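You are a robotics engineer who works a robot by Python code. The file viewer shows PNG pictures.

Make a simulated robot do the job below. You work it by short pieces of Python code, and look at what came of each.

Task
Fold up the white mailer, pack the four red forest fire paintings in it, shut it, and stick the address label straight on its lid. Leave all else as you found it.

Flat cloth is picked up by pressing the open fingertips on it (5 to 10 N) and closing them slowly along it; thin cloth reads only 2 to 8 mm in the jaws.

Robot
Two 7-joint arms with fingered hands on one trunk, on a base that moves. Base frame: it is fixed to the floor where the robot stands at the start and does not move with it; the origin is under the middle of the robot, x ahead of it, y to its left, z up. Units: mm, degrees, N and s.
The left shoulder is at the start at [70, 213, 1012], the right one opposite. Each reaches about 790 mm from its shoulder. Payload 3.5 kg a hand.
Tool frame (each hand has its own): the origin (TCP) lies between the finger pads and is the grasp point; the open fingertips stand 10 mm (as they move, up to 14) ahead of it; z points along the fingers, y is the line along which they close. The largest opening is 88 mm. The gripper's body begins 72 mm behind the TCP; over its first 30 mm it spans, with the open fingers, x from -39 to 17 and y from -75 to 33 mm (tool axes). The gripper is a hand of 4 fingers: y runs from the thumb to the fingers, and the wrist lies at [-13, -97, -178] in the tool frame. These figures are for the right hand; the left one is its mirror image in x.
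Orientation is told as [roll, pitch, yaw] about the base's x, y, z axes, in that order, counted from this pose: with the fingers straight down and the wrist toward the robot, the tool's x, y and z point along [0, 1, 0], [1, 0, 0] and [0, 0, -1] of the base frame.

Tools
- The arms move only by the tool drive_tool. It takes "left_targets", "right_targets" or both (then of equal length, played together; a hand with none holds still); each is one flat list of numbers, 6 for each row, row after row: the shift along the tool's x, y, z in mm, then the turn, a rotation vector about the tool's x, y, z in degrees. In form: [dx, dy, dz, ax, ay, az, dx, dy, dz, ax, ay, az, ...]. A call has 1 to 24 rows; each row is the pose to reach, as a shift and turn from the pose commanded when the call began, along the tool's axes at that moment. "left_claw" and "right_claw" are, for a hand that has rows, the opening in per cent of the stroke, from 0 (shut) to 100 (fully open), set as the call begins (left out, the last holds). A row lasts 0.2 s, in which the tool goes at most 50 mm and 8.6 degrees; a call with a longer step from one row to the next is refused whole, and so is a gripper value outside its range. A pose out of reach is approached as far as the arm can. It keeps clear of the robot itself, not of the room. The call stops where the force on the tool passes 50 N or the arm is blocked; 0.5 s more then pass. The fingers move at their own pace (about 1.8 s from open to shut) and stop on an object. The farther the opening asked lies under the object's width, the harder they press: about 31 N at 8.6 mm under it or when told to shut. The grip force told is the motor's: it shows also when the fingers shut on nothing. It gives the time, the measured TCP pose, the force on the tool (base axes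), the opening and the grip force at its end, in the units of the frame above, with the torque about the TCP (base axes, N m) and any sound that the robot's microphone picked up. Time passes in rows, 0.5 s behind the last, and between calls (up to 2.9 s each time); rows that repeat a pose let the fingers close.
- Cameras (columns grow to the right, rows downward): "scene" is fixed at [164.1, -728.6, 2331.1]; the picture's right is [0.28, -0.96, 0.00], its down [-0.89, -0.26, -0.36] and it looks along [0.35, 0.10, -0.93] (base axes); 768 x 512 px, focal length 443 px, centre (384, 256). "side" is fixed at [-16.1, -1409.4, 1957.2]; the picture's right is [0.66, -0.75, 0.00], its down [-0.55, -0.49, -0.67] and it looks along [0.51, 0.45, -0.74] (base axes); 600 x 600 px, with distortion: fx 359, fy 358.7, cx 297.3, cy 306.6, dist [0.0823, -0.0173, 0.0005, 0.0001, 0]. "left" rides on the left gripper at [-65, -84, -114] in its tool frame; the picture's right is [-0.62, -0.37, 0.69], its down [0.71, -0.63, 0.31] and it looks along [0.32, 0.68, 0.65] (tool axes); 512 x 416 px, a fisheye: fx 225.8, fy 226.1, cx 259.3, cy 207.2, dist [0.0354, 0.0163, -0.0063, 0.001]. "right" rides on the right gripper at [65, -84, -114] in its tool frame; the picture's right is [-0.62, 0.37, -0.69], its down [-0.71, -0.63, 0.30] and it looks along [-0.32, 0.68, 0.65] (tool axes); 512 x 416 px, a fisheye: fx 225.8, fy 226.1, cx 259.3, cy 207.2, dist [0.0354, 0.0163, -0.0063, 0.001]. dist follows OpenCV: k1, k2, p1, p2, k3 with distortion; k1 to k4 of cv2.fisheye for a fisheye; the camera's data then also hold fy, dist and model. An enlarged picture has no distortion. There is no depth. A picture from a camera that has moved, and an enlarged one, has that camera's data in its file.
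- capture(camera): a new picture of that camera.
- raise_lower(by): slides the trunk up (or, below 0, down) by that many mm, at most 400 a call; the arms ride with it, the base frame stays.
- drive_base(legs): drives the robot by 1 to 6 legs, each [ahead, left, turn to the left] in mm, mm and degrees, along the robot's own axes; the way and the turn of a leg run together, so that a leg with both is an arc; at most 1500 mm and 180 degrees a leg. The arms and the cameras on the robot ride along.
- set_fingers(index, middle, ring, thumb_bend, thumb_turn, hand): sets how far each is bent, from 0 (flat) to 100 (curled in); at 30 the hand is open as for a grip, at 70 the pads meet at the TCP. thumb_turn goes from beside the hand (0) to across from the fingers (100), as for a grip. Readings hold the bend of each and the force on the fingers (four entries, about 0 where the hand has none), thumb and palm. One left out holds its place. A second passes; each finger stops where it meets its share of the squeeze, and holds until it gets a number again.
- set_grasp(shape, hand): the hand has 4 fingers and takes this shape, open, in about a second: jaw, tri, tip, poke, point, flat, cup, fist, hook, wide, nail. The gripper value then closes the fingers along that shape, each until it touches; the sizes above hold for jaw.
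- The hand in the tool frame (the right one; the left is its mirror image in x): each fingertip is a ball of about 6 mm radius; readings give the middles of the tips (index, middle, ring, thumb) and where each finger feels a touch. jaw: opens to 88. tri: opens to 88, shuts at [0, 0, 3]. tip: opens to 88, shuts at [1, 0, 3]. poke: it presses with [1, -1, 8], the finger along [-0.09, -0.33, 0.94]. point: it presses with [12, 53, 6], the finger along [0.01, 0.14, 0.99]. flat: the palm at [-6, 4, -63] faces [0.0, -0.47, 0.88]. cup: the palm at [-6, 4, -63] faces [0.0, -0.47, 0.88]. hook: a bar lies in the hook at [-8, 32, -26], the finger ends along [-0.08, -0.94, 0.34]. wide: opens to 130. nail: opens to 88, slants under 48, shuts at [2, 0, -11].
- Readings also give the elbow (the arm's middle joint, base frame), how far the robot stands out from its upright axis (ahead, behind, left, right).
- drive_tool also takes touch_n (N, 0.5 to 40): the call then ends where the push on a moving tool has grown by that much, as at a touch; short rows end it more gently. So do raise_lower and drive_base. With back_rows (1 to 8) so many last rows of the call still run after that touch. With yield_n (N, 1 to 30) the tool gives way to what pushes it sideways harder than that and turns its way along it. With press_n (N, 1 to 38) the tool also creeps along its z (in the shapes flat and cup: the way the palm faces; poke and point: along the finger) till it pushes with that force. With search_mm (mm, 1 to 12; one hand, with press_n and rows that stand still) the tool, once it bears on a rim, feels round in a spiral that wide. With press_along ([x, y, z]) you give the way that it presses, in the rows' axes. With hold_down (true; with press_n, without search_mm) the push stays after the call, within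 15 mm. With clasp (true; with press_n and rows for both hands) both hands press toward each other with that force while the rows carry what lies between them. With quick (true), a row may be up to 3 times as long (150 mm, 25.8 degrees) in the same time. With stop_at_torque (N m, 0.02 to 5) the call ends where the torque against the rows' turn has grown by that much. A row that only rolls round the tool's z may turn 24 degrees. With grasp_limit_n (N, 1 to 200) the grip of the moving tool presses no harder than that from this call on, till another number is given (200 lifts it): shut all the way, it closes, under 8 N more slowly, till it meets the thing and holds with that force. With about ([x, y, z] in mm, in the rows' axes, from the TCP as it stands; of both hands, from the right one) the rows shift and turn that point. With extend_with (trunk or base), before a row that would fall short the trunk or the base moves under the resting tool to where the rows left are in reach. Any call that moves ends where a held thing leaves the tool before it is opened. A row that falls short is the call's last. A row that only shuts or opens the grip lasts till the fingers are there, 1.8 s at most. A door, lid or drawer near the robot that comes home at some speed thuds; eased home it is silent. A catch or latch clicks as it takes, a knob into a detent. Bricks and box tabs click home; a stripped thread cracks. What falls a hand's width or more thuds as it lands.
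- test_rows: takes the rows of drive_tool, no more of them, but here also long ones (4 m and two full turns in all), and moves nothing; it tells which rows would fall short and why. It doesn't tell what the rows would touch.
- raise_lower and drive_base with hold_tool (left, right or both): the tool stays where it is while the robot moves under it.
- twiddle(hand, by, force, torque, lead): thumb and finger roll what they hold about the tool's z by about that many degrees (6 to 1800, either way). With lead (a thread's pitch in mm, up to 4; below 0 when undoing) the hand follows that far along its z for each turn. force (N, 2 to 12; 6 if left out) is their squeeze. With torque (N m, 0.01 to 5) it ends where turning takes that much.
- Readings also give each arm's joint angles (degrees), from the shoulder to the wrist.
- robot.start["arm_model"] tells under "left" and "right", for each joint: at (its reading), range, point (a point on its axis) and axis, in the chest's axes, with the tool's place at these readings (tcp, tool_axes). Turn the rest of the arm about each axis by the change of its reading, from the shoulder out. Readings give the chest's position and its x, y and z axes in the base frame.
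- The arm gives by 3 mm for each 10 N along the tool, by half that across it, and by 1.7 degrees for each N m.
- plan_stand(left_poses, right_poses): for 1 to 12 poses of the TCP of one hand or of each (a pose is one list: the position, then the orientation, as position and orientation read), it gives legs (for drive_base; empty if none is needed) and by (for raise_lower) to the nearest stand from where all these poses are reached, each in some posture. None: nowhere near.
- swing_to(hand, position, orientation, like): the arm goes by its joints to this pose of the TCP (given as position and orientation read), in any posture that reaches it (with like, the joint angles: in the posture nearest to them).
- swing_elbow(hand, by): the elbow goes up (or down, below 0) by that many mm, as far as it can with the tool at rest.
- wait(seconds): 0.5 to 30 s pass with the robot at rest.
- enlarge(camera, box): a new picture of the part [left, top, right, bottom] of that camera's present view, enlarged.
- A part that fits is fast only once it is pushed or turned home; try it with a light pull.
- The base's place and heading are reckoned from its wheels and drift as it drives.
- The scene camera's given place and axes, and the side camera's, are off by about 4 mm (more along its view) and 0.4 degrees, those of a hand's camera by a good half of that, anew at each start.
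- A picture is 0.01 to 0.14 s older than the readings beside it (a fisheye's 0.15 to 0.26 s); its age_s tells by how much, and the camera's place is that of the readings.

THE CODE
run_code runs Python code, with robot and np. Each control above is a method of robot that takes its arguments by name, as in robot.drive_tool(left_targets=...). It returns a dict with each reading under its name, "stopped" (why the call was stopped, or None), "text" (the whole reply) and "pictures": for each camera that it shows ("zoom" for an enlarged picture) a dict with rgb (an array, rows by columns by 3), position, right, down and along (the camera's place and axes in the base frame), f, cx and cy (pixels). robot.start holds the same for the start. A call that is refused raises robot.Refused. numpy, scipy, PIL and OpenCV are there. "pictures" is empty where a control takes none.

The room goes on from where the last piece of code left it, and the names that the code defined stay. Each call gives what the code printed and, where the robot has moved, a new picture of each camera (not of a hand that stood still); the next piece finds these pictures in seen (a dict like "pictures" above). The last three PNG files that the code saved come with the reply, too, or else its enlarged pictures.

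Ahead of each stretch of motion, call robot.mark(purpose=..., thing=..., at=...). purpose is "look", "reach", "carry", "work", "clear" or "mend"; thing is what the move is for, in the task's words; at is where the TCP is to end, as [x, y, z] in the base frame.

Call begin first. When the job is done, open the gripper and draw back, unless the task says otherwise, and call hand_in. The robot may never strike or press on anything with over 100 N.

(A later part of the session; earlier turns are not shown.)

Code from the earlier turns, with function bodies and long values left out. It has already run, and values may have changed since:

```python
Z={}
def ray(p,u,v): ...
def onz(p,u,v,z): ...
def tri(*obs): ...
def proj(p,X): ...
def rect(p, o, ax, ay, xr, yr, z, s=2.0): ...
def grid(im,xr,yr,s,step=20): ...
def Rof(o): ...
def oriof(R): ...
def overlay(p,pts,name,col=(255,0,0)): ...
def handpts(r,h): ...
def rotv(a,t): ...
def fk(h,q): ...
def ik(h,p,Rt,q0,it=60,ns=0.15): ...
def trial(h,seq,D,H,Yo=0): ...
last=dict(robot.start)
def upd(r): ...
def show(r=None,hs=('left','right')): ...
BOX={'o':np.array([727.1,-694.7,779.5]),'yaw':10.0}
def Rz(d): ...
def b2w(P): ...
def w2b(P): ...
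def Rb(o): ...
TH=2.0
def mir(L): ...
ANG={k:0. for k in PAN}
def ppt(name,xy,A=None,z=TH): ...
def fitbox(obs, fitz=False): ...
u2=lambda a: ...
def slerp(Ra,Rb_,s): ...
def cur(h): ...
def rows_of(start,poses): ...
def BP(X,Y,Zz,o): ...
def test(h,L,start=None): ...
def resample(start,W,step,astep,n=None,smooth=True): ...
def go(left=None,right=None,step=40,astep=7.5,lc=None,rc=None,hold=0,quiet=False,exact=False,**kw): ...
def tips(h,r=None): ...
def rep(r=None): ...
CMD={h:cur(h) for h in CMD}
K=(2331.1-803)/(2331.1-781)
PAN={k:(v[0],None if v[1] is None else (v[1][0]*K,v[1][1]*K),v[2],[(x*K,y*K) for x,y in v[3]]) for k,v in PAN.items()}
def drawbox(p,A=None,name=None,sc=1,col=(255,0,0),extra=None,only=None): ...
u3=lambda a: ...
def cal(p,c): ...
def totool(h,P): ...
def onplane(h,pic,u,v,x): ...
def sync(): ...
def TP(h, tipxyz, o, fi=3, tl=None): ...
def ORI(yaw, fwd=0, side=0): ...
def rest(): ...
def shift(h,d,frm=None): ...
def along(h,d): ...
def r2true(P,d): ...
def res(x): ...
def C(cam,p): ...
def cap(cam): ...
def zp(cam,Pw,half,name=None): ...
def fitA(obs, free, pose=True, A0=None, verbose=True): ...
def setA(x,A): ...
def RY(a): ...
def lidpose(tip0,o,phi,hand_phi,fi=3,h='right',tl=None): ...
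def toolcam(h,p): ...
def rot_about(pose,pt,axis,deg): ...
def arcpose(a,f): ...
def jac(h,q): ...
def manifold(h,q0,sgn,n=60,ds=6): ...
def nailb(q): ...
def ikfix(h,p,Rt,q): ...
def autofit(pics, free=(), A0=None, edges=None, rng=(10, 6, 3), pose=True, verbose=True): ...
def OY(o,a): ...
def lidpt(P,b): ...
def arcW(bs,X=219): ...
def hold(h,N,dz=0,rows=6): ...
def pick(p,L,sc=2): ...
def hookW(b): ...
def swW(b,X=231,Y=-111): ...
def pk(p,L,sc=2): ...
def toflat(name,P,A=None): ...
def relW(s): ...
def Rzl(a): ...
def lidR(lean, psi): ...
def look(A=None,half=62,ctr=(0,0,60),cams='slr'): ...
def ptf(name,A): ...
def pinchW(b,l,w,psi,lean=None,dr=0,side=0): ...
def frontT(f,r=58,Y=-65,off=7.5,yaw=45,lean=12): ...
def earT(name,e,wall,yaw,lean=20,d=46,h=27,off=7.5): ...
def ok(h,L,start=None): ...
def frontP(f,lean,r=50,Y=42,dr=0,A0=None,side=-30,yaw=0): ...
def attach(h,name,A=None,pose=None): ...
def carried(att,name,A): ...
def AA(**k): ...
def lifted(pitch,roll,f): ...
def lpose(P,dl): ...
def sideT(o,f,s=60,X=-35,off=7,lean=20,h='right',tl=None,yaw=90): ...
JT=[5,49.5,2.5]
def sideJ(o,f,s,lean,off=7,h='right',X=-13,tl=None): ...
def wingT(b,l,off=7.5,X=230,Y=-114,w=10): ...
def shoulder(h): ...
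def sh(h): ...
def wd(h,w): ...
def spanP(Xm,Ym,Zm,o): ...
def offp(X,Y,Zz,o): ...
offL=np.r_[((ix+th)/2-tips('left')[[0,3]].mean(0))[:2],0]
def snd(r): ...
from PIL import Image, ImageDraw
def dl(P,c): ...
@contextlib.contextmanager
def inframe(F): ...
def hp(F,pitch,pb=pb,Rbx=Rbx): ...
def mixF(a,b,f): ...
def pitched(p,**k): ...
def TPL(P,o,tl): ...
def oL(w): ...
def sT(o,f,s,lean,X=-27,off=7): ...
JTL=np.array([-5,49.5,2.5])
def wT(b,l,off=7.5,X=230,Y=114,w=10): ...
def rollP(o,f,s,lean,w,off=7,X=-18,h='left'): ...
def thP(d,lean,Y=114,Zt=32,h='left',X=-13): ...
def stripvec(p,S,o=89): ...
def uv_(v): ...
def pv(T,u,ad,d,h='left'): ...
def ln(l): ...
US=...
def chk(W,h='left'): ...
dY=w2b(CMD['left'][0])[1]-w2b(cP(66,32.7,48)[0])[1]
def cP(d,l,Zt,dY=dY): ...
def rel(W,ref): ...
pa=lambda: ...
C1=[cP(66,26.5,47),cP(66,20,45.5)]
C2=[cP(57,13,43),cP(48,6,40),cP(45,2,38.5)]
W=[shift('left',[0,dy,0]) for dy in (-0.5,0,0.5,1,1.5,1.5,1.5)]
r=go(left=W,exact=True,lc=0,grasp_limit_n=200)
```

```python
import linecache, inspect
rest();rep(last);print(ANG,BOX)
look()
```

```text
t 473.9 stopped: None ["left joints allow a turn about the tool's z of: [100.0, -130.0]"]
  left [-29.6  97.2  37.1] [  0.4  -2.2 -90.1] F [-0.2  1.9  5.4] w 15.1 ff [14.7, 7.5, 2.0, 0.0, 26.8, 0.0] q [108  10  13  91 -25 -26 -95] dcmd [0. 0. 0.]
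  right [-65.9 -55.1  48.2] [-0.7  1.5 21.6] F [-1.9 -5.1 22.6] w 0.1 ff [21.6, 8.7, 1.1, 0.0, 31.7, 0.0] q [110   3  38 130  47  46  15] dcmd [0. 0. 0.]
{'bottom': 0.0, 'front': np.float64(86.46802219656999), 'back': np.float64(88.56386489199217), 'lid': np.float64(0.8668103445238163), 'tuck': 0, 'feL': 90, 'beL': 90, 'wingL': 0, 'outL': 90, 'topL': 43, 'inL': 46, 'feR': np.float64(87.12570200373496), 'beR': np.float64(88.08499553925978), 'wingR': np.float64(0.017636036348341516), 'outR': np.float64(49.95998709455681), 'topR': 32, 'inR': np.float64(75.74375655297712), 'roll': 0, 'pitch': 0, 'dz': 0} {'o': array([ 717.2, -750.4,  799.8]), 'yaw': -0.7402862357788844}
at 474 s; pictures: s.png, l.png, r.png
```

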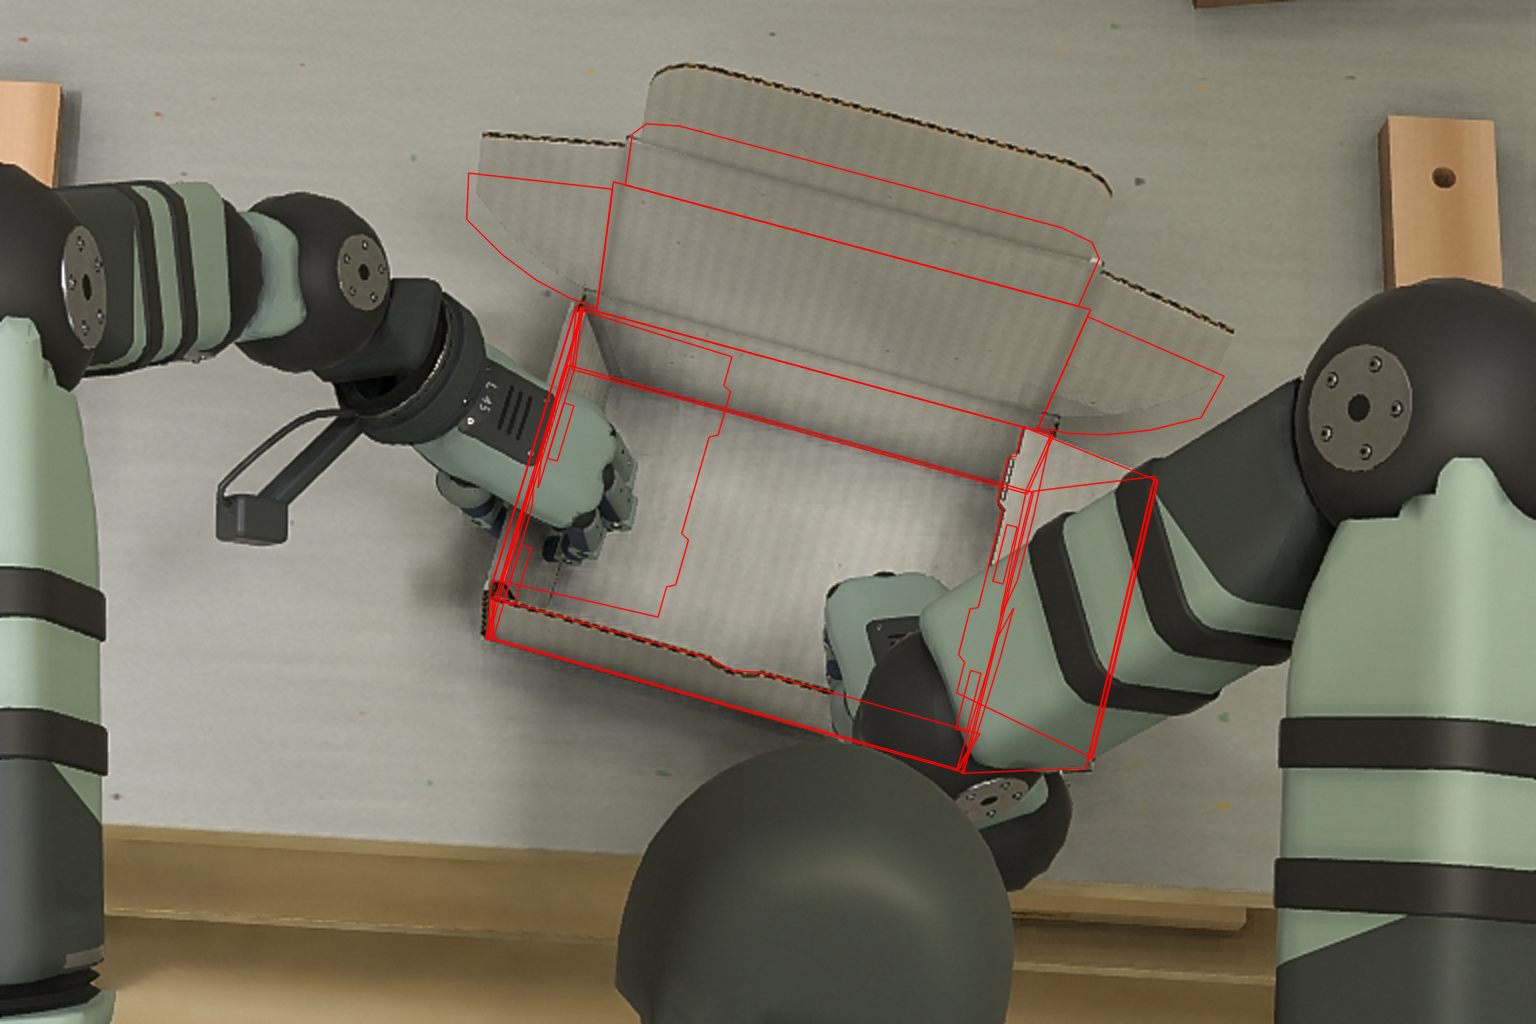

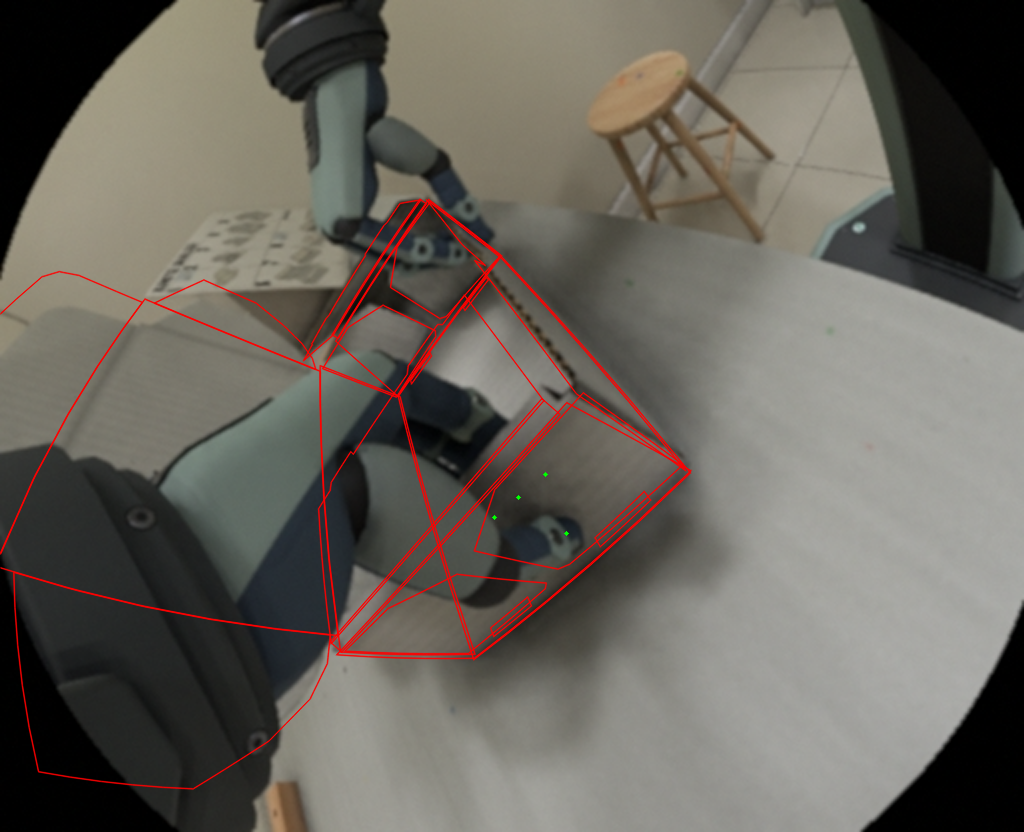

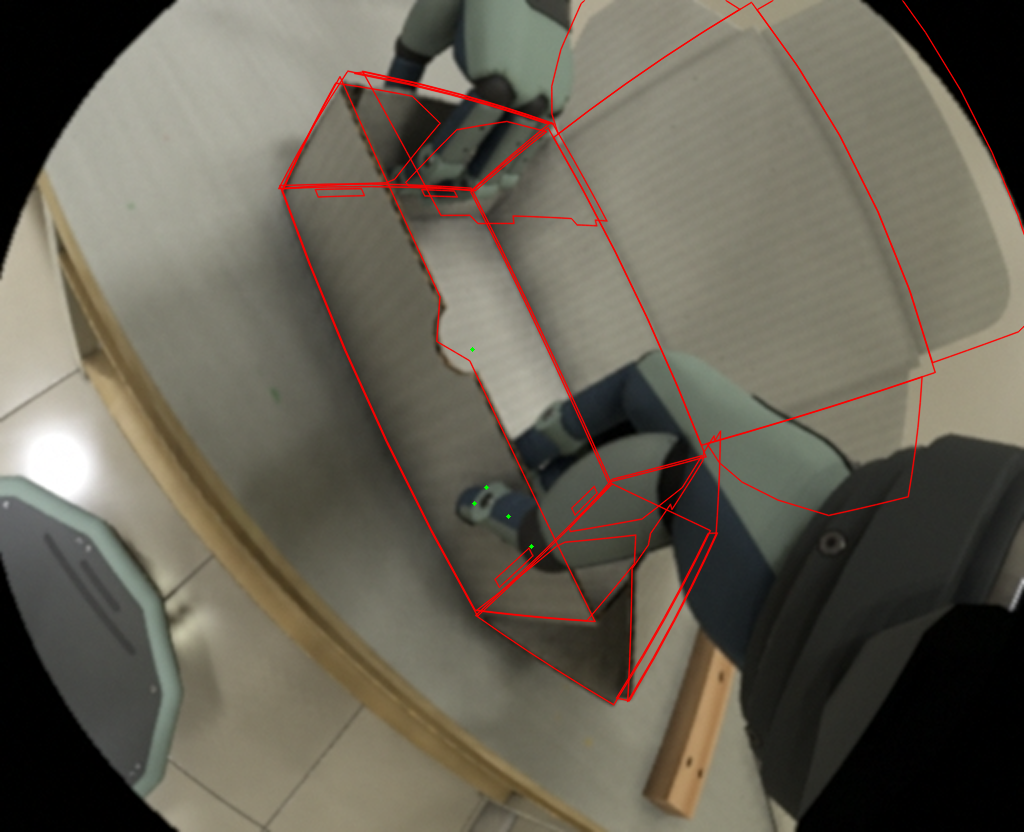

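```python
print(last['left_touch'] if 'left_touch' in last else None);print(last['left_fingertips'],last['left_bend'],tips('left')+offL)
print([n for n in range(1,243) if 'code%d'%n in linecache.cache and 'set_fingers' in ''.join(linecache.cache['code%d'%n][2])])
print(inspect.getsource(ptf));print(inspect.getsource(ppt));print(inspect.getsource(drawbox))
for k in ('front','feL','beL','outL','topL','inL','lid','wingL','tuck'): print(k,PAN[k])
print(K,TH)
Z['s2']=zp('scene',b2w([20,0,60]),55);Image.fromarray(Z['s2']['rgb']).resize((1536,1024),Image.BICUBIC).save('a.png')
p6=zp('right',b2w([-64,105,68]),12,'c.png')
```

```text
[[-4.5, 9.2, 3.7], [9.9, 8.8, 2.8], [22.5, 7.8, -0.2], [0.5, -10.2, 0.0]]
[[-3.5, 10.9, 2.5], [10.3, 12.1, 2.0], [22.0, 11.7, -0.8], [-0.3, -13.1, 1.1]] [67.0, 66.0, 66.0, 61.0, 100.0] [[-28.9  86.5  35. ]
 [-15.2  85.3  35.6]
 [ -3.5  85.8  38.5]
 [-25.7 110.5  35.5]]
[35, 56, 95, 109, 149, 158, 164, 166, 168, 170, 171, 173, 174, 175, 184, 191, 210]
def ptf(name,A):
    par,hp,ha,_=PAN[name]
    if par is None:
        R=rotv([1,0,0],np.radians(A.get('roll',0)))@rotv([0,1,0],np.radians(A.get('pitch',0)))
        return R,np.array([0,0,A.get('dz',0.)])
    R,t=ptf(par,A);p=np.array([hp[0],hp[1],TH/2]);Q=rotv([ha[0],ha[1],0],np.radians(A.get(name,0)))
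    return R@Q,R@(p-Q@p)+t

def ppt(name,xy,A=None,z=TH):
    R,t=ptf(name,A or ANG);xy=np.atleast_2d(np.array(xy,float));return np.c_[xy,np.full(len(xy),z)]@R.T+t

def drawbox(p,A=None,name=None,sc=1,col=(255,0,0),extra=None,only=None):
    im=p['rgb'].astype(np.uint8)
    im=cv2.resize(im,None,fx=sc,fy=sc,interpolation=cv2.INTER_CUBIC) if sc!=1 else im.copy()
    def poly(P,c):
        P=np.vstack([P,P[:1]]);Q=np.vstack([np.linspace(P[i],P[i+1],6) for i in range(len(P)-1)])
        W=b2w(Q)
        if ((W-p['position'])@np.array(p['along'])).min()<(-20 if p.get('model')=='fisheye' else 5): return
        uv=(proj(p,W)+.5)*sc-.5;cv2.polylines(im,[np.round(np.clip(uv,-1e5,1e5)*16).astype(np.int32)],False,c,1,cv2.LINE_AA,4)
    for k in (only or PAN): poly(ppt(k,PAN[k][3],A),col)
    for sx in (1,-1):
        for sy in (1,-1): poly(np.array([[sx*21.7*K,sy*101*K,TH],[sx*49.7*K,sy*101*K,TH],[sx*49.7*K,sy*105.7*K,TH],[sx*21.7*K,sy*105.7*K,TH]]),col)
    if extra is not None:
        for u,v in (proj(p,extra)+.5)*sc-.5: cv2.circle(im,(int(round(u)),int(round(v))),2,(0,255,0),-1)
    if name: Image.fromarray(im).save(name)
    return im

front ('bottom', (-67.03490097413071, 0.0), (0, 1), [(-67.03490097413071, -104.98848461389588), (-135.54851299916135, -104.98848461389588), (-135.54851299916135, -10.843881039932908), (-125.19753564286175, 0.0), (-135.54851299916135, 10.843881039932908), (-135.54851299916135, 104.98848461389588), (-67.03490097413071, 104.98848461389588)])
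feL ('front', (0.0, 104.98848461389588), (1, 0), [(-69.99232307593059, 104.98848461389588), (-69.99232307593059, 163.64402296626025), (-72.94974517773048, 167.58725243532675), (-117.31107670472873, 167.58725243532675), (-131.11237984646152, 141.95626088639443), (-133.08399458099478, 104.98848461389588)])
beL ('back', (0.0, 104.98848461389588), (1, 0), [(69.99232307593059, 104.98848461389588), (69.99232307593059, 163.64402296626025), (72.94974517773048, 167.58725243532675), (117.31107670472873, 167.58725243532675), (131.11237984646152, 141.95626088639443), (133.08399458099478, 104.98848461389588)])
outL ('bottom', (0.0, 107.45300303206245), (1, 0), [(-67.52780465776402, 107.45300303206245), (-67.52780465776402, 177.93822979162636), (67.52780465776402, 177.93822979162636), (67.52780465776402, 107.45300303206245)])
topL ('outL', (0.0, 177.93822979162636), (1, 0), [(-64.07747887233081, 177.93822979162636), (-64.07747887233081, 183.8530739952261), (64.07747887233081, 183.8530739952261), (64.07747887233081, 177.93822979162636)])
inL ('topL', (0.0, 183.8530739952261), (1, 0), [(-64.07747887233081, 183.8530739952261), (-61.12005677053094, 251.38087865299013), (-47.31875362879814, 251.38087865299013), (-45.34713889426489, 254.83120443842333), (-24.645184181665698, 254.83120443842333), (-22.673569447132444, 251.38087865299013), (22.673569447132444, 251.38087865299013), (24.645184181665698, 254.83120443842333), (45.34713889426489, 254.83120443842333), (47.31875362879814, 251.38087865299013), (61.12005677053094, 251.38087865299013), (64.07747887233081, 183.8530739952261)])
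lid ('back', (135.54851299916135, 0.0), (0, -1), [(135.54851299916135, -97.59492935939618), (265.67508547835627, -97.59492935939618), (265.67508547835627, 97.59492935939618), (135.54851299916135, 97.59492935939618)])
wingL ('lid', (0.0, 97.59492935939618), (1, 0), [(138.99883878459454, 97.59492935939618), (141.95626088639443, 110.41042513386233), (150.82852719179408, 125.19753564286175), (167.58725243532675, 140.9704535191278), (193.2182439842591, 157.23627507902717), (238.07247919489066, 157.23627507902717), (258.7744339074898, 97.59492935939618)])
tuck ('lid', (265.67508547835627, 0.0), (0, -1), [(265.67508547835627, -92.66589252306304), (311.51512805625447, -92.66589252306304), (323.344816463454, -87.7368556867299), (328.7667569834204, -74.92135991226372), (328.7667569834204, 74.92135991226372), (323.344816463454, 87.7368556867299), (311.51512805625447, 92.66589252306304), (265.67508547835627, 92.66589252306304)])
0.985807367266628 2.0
at 474 s; pictures: a.png, c.png
```

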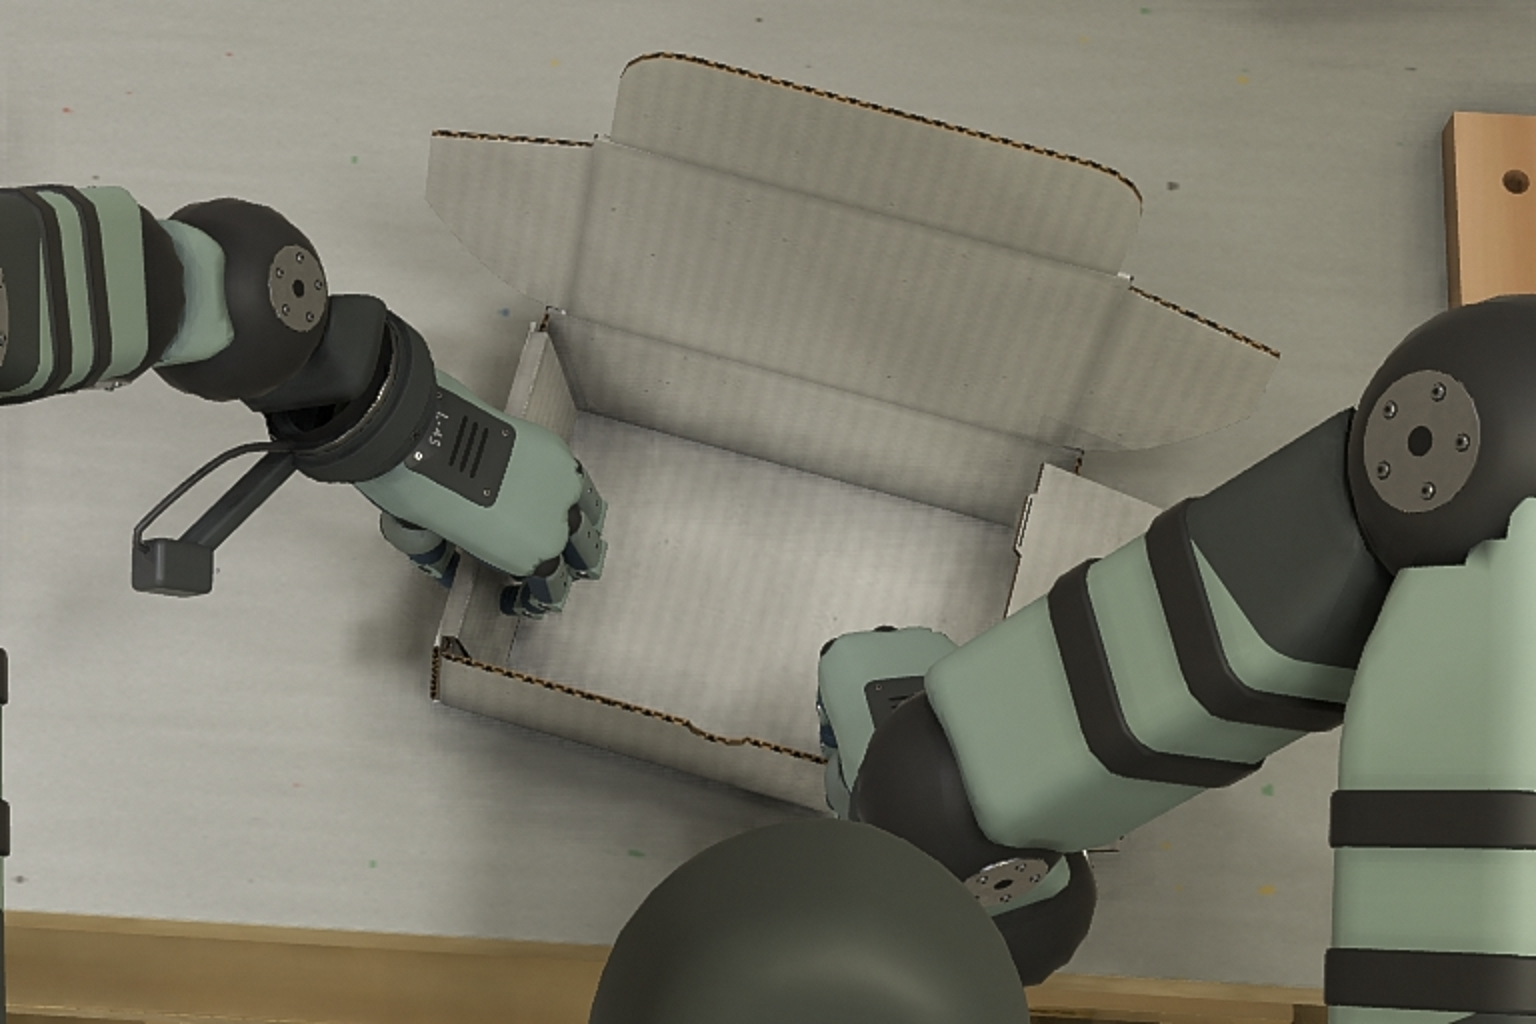

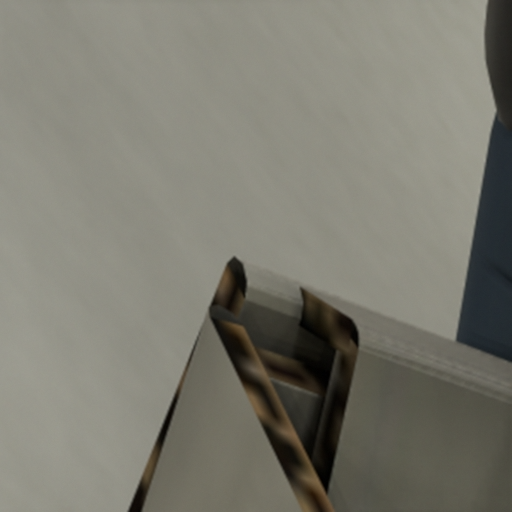

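```python
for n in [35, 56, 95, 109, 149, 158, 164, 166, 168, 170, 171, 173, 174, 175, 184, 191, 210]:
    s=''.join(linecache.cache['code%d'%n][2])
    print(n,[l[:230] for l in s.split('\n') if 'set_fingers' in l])
obs=pk(Z['s2'],[(440,651,'front',(-135.5,105)),(550,309,'back',(135.5,105)),(433,132,'wingL',(238,157.2)),(1279,354,'wingR',(238,-157.2)),(1132,277,'lid',(265.7,-97.6)),(598,135,'lid',(265.7,97.6)),(1082,451,'back',(135.5,-105)),(722,741,'front',(-125.2,0)),(434,700,'outL',(-67.5,107.5)),(581,410,'back',(67.0,88)),(531,323,'outL',(67.5,177.9)),(443,636,'outL',(-67.5,177.9))])
obs=obs[:9]+obs[10:]
x,A=fitA(obs,['front','back','lid','outL'],A0=AA(outL=90,topL=60,inL=105,back=82,lid=2,feL=90,beL=90))
print(JT,JTL)
```

```text
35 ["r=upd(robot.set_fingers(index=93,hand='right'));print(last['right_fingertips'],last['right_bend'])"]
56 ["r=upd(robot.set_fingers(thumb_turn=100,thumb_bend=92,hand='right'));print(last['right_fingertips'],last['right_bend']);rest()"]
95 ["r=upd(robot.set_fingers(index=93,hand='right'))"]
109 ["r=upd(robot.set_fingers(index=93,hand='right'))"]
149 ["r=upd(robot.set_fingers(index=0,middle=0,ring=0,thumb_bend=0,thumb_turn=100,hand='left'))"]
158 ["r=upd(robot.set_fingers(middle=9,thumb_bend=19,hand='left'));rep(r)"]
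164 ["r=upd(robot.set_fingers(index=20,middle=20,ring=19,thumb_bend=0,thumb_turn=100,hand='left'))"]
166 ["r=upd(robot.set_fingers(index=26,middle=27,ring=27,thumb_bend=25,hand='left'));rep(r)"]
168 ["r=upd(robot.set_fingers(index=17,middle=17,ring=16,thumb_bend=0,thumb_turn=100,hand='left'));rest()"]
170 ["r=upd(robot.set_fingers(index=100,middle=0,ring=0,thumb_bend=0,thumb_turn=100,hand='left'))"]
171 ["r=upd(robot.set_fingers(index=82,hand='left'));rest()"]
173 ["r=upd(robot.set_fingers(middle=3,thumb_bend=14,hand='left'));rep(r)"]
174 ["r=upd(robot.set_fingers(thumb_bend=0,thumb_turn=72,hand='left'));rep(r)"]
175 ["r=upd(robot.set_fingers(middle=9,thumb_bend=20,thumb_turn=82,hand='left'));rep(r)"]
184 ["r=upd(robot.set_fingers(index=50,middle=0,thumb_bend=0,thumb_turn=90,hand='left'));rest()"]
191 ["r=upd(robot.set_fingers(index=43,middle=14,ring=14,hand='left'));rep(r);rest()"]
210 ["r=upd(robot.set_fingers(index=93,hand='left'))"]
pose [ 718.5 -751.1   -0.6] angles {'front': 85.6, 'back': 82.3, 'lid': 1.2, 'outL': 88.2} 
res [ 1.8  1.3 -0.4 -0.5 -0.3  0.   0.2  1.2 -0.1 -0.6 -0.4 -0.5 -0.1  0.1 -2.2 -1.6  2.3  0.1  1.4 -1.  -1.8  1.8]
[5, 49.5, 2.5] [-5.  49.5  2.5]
at 474 s; pictures: none, as the robot has not moved
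```

```python
A['outL']=89;setA(x,A);rest()
robot.mark(purpose='mend',thing='front and back wall of the mailer (stand them upright under the roll)',at=shift('right',[4,0,0])[0].tolist())
r=go(right=[shift('right',[d,0,0]) for d in (1.5,3,4.2,4.2)],exact=True,press_n=24,hold_down=True,press_along=along('right',[0,0,-1]))
print(snd(r),tips('left')+offL)
Z['s2']=zp('scene',b2w([-20,40,60]),36);Image.fromarray(Z['s2']['rgb']).resize((1536,1024),Image.BICUBIC).save('a.png')
p6=zp('right',b2w([-64,105,68]),12,'c.png')
```

```text
t 475.2 stopped: None ["right joints allow a turn about the tool's z of: [210.0, 0.0]"]
  left [-31.4  97.9  37. ] [  0.3  -2.1 -90.3] F [-0.9  1.9  4.4] w 15.1 ff [14.2, 7.7, 2.2, 0.0, 26.5, 0.0] q [108  10  13  91 -25 -26 -95] dcmd [-0.7 -0.  -0.1]
  right [-64.5 -55.8  47.6] [-0.6  1.5 21.4] F [-2.4 -5.4 23. ] w 0.1 ff [20.3, 8.2, 1.5, 0.0, 33.1, 0.0] q [110   4  38 129  46  46  13] dcmd [0. 0. 0.]
[] [[-30.8  87.2  34.9]
 [-17.   86.   35.5]
 [ -5.3  86.5  38.4]
 [-27.5 111.3  35.4]]
at 475 s; pictures: scene, right, side, a.png, c.png
```

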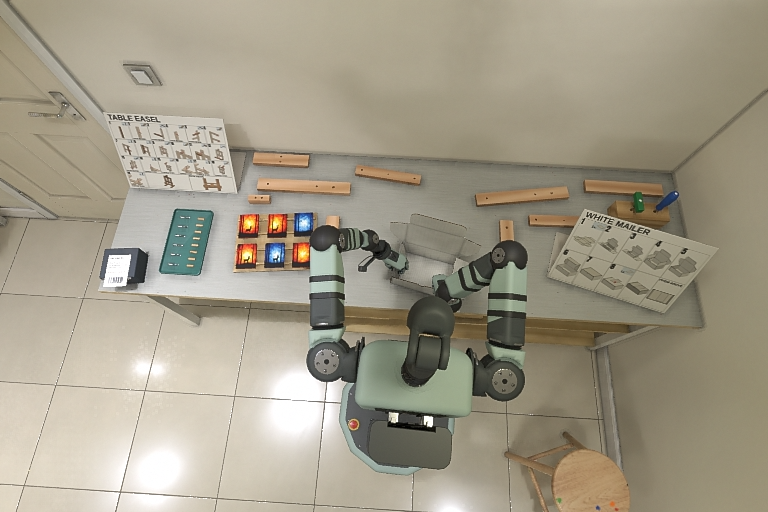

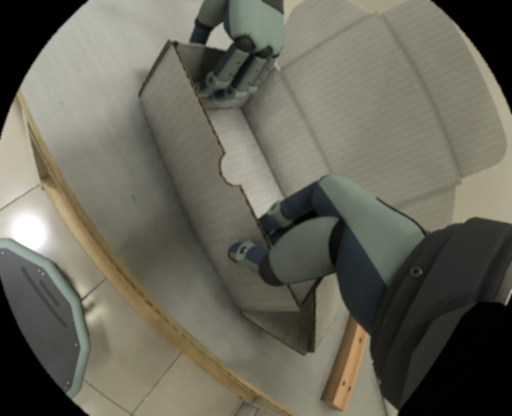

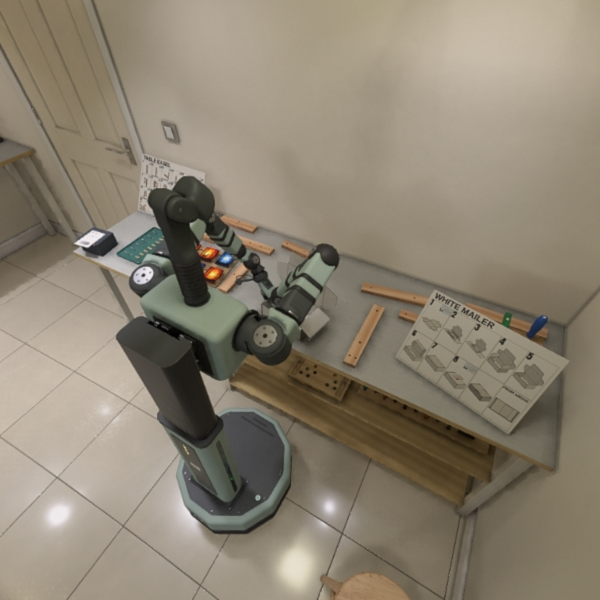

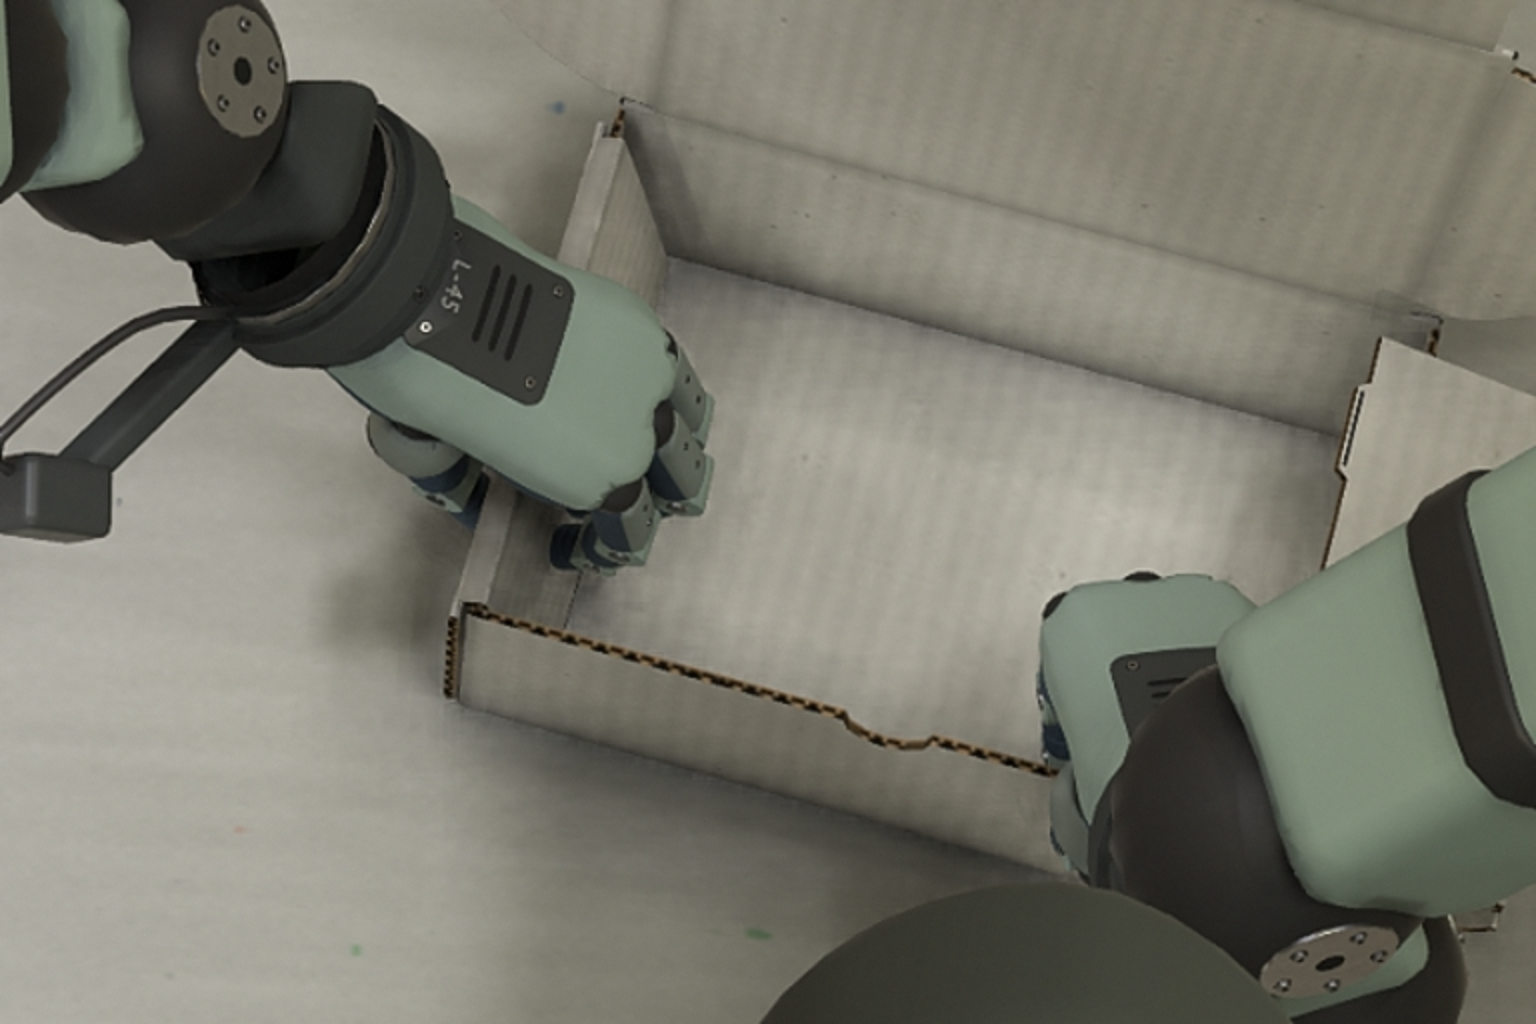

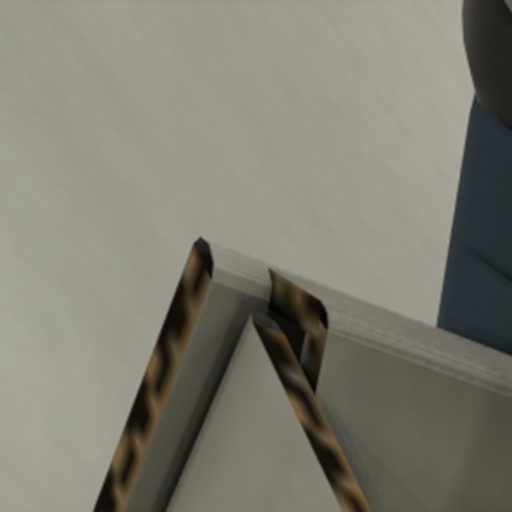

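```python
obs=pk(Z['s2'],[(467,604,'front',(-135.5,105)),(624,99,'back',(135.5,105)),(1515,53,'lid',(265.7,-97.6)),(1441,318,'back',(135.5,-105)),(843,709,'front',(-135.5,10.8)),(933,737,'front',(-135.5,-10.8)),(452,697,'outL',(-67.5,107.5)),(603,123,'outL',(67.5,177.9)),(457,616,'outL',(-67.5,177.9))])
x,A=fitA(obs,['front','back','lid','outL'],A0=AA(outL=90,topL=60,inL=105,back=82,lid=2,feL=90,beL=90,front=90))
B0=dict(o=BOX['o'].copy(),yaw=BOX['yaw'])
setA(x,A);rest();rep();print(tips('left')+offL,tips('right'))
drawbox(Z['s2'],A,'a.png',2);drawbox(p6,A,'c.png',2,only=['front','outL','topL','inL'])
```

```text
pose [ 717.3 -750.5   -0.8] angles {'front': 91.6, 'back': 81.0, 'lid': 2.8, 'outL': 89.0} 
res [ 0.8  0.3  0.2 -0.4 -0.3 -0.1 -0.8  0.3  0.1  0.3 -0.9 -0.6  0.7  1.3  0.5  0.  -0.3 -0.9]
t 475.2 stopped: None ["right joints allow a turn about the tool's z of: [210.0, 0.0]"]
  left [-29.8  97.3  37.1] [  0.4  -2.2 -90. ] F [-0.9  1.9  4.4] w 15.1 ff [14.2, 7.7, 2.2, 0.0, 26.5, 0.0] q [108  10  13  91 -25 -26 -95] dcmd [0. 0. 0.]
  right [-63.8 -55.6  48.2] [-0.6  1.6 21.8] F [-2.4 -5.4 23. ] w 0.1 ff [20.3, 8.2, 1.5, 0.0, 33.1, 0.0] q [110   4  38 129  46  46  13] dcmd [0. 0. 0.]
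[[-29.1  86.6  35. ]
 [-15.3  85.5  35.6]
 [ -3.6  86.   38.5]
 [-25.9 110.7  35.5]] [[-63.6 -51.6  46. ]
 [-62.5 -64.6  48.7]
 [-61.4 -77.4  50.7]
 [-71.7 -53.7  47. ]]
at 475 s; pictures: a.png, c.png
```

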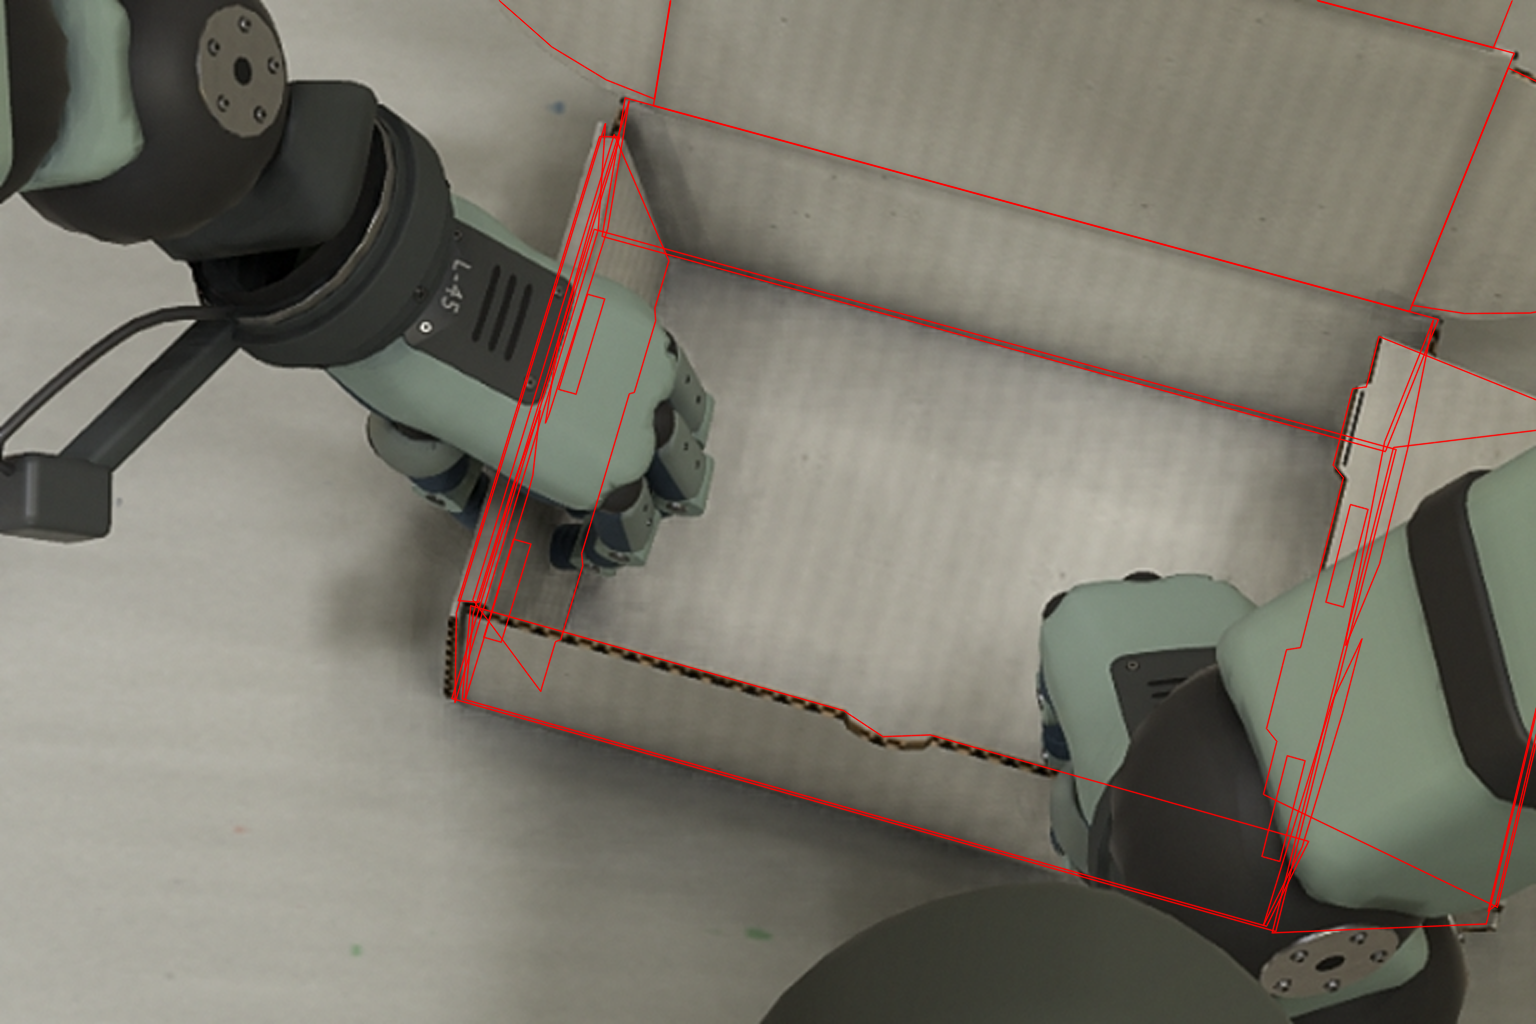

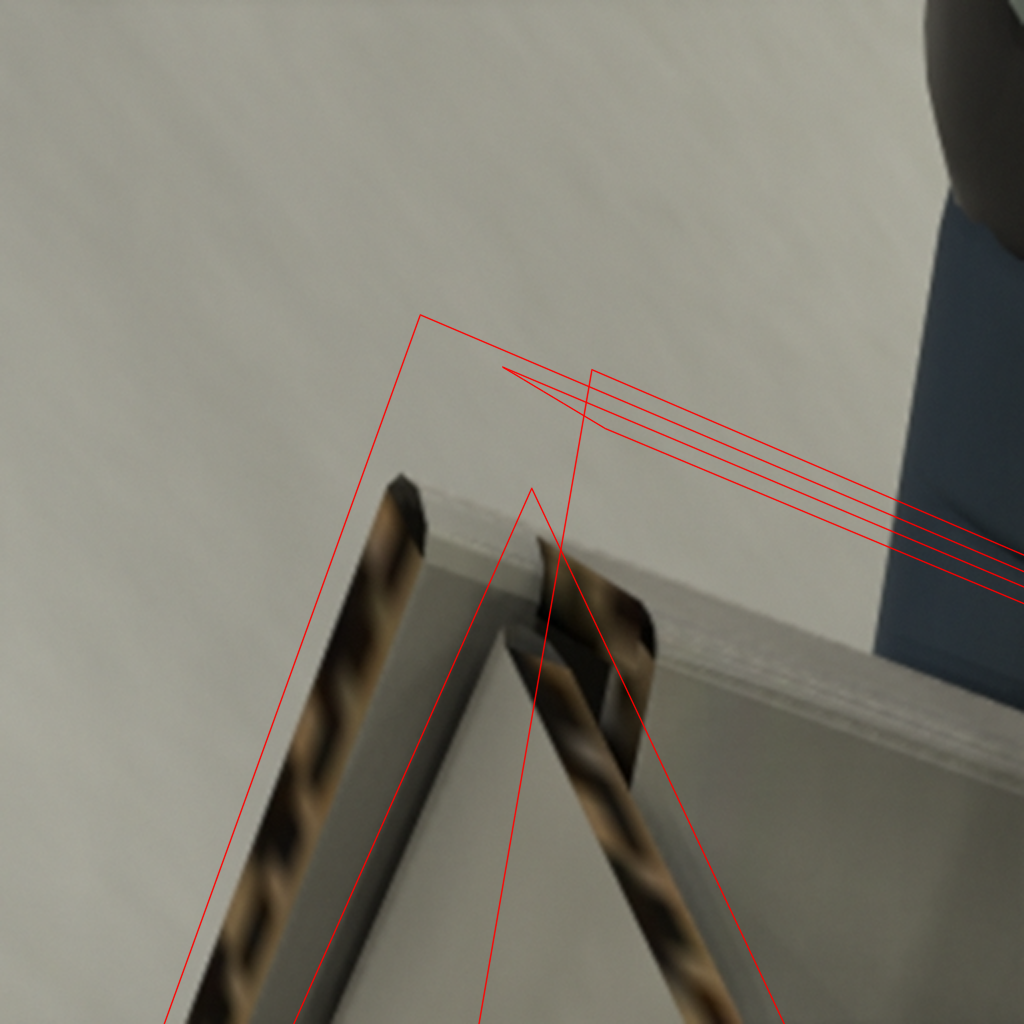

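```python
TY=112.8
Q1=[pv([-21,TY,38],*ln(8),42),pv([-17,TY,40],*ln(16),51),pv([-14,TY,42],*ln(24),61),pv([-12,TY+.5,45],*ln(31),71),pv([-11,TY+1,47],*ln(36),81),pv([-11,TY+1.5,49],*ln(39),91),pv([-10,TY+2,50],(0.1,-0.72,0.68),(0.08,-0.67,-0.74),100)]
Q2=[pv([-8,TY+2.5,51],u,a,100) for u,a in US]
assert ok('left',Q1+Q2)
r=go(right=[shift('right',[-1.2,0,0])]*3,exact=True,press_n=25,hold_down=True,press_along=along('right',[0,0,-1]),quiet=True)
robot.mark(purpose='mend',thing='back wall of the mailer (stand it upright under the roll)',at=Q2[-1][0].tolist())
W=Q1+resample(Q1[-1],Q2[:5],40,7.5);print(len(W))
r=go(left=W,exact=True,lc=100,grasp_limit_n=20)
print(tips('left')+offL,r.get('left_touch'))
look(AA(outL=89,topL=43,inL=50,back=78,lid=3,feL=90,beL=90,front=90),45,(20,50,60),cams='sl')
```

```text
23
t 481.1 stopped: None ["left joints allow a turn about the tool's z of: [60.0, -160.0]"]
  left [ 38.7 124.9  53. ] [-64.3  -4.4   6.9] F [ 0.4  1.5 -0.4] w 77.0 ff [0.0, 0.0, 0.1, 0.0, 0.9, 0.0] q [ 72  45  54  88 -30  -6 -34] dcmd [ 1.6  2.3 -2.8]
  right [-64.  -56.   46.7] [-0.7  1.3 21.6] F [-0.8 -6.2 23.9] w 0.1 ff [23.2, 8.4, 0.2, 0.0, 31.4, 0.0] q [110   4  38 129  46  46  14] dcmd [-0.4  0.6 -0.8]
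[[ 89.5 126.   59.9]
 [ 93.3 131.2  46.3]
 [ 92.3 141.1  36.8]
 [ -3.5 118.5  50.3]] [None, None, None, [-5.0, -50.8, 7.1]]
at 482 s; pictures: scene, left, side, s.png, l.png
```

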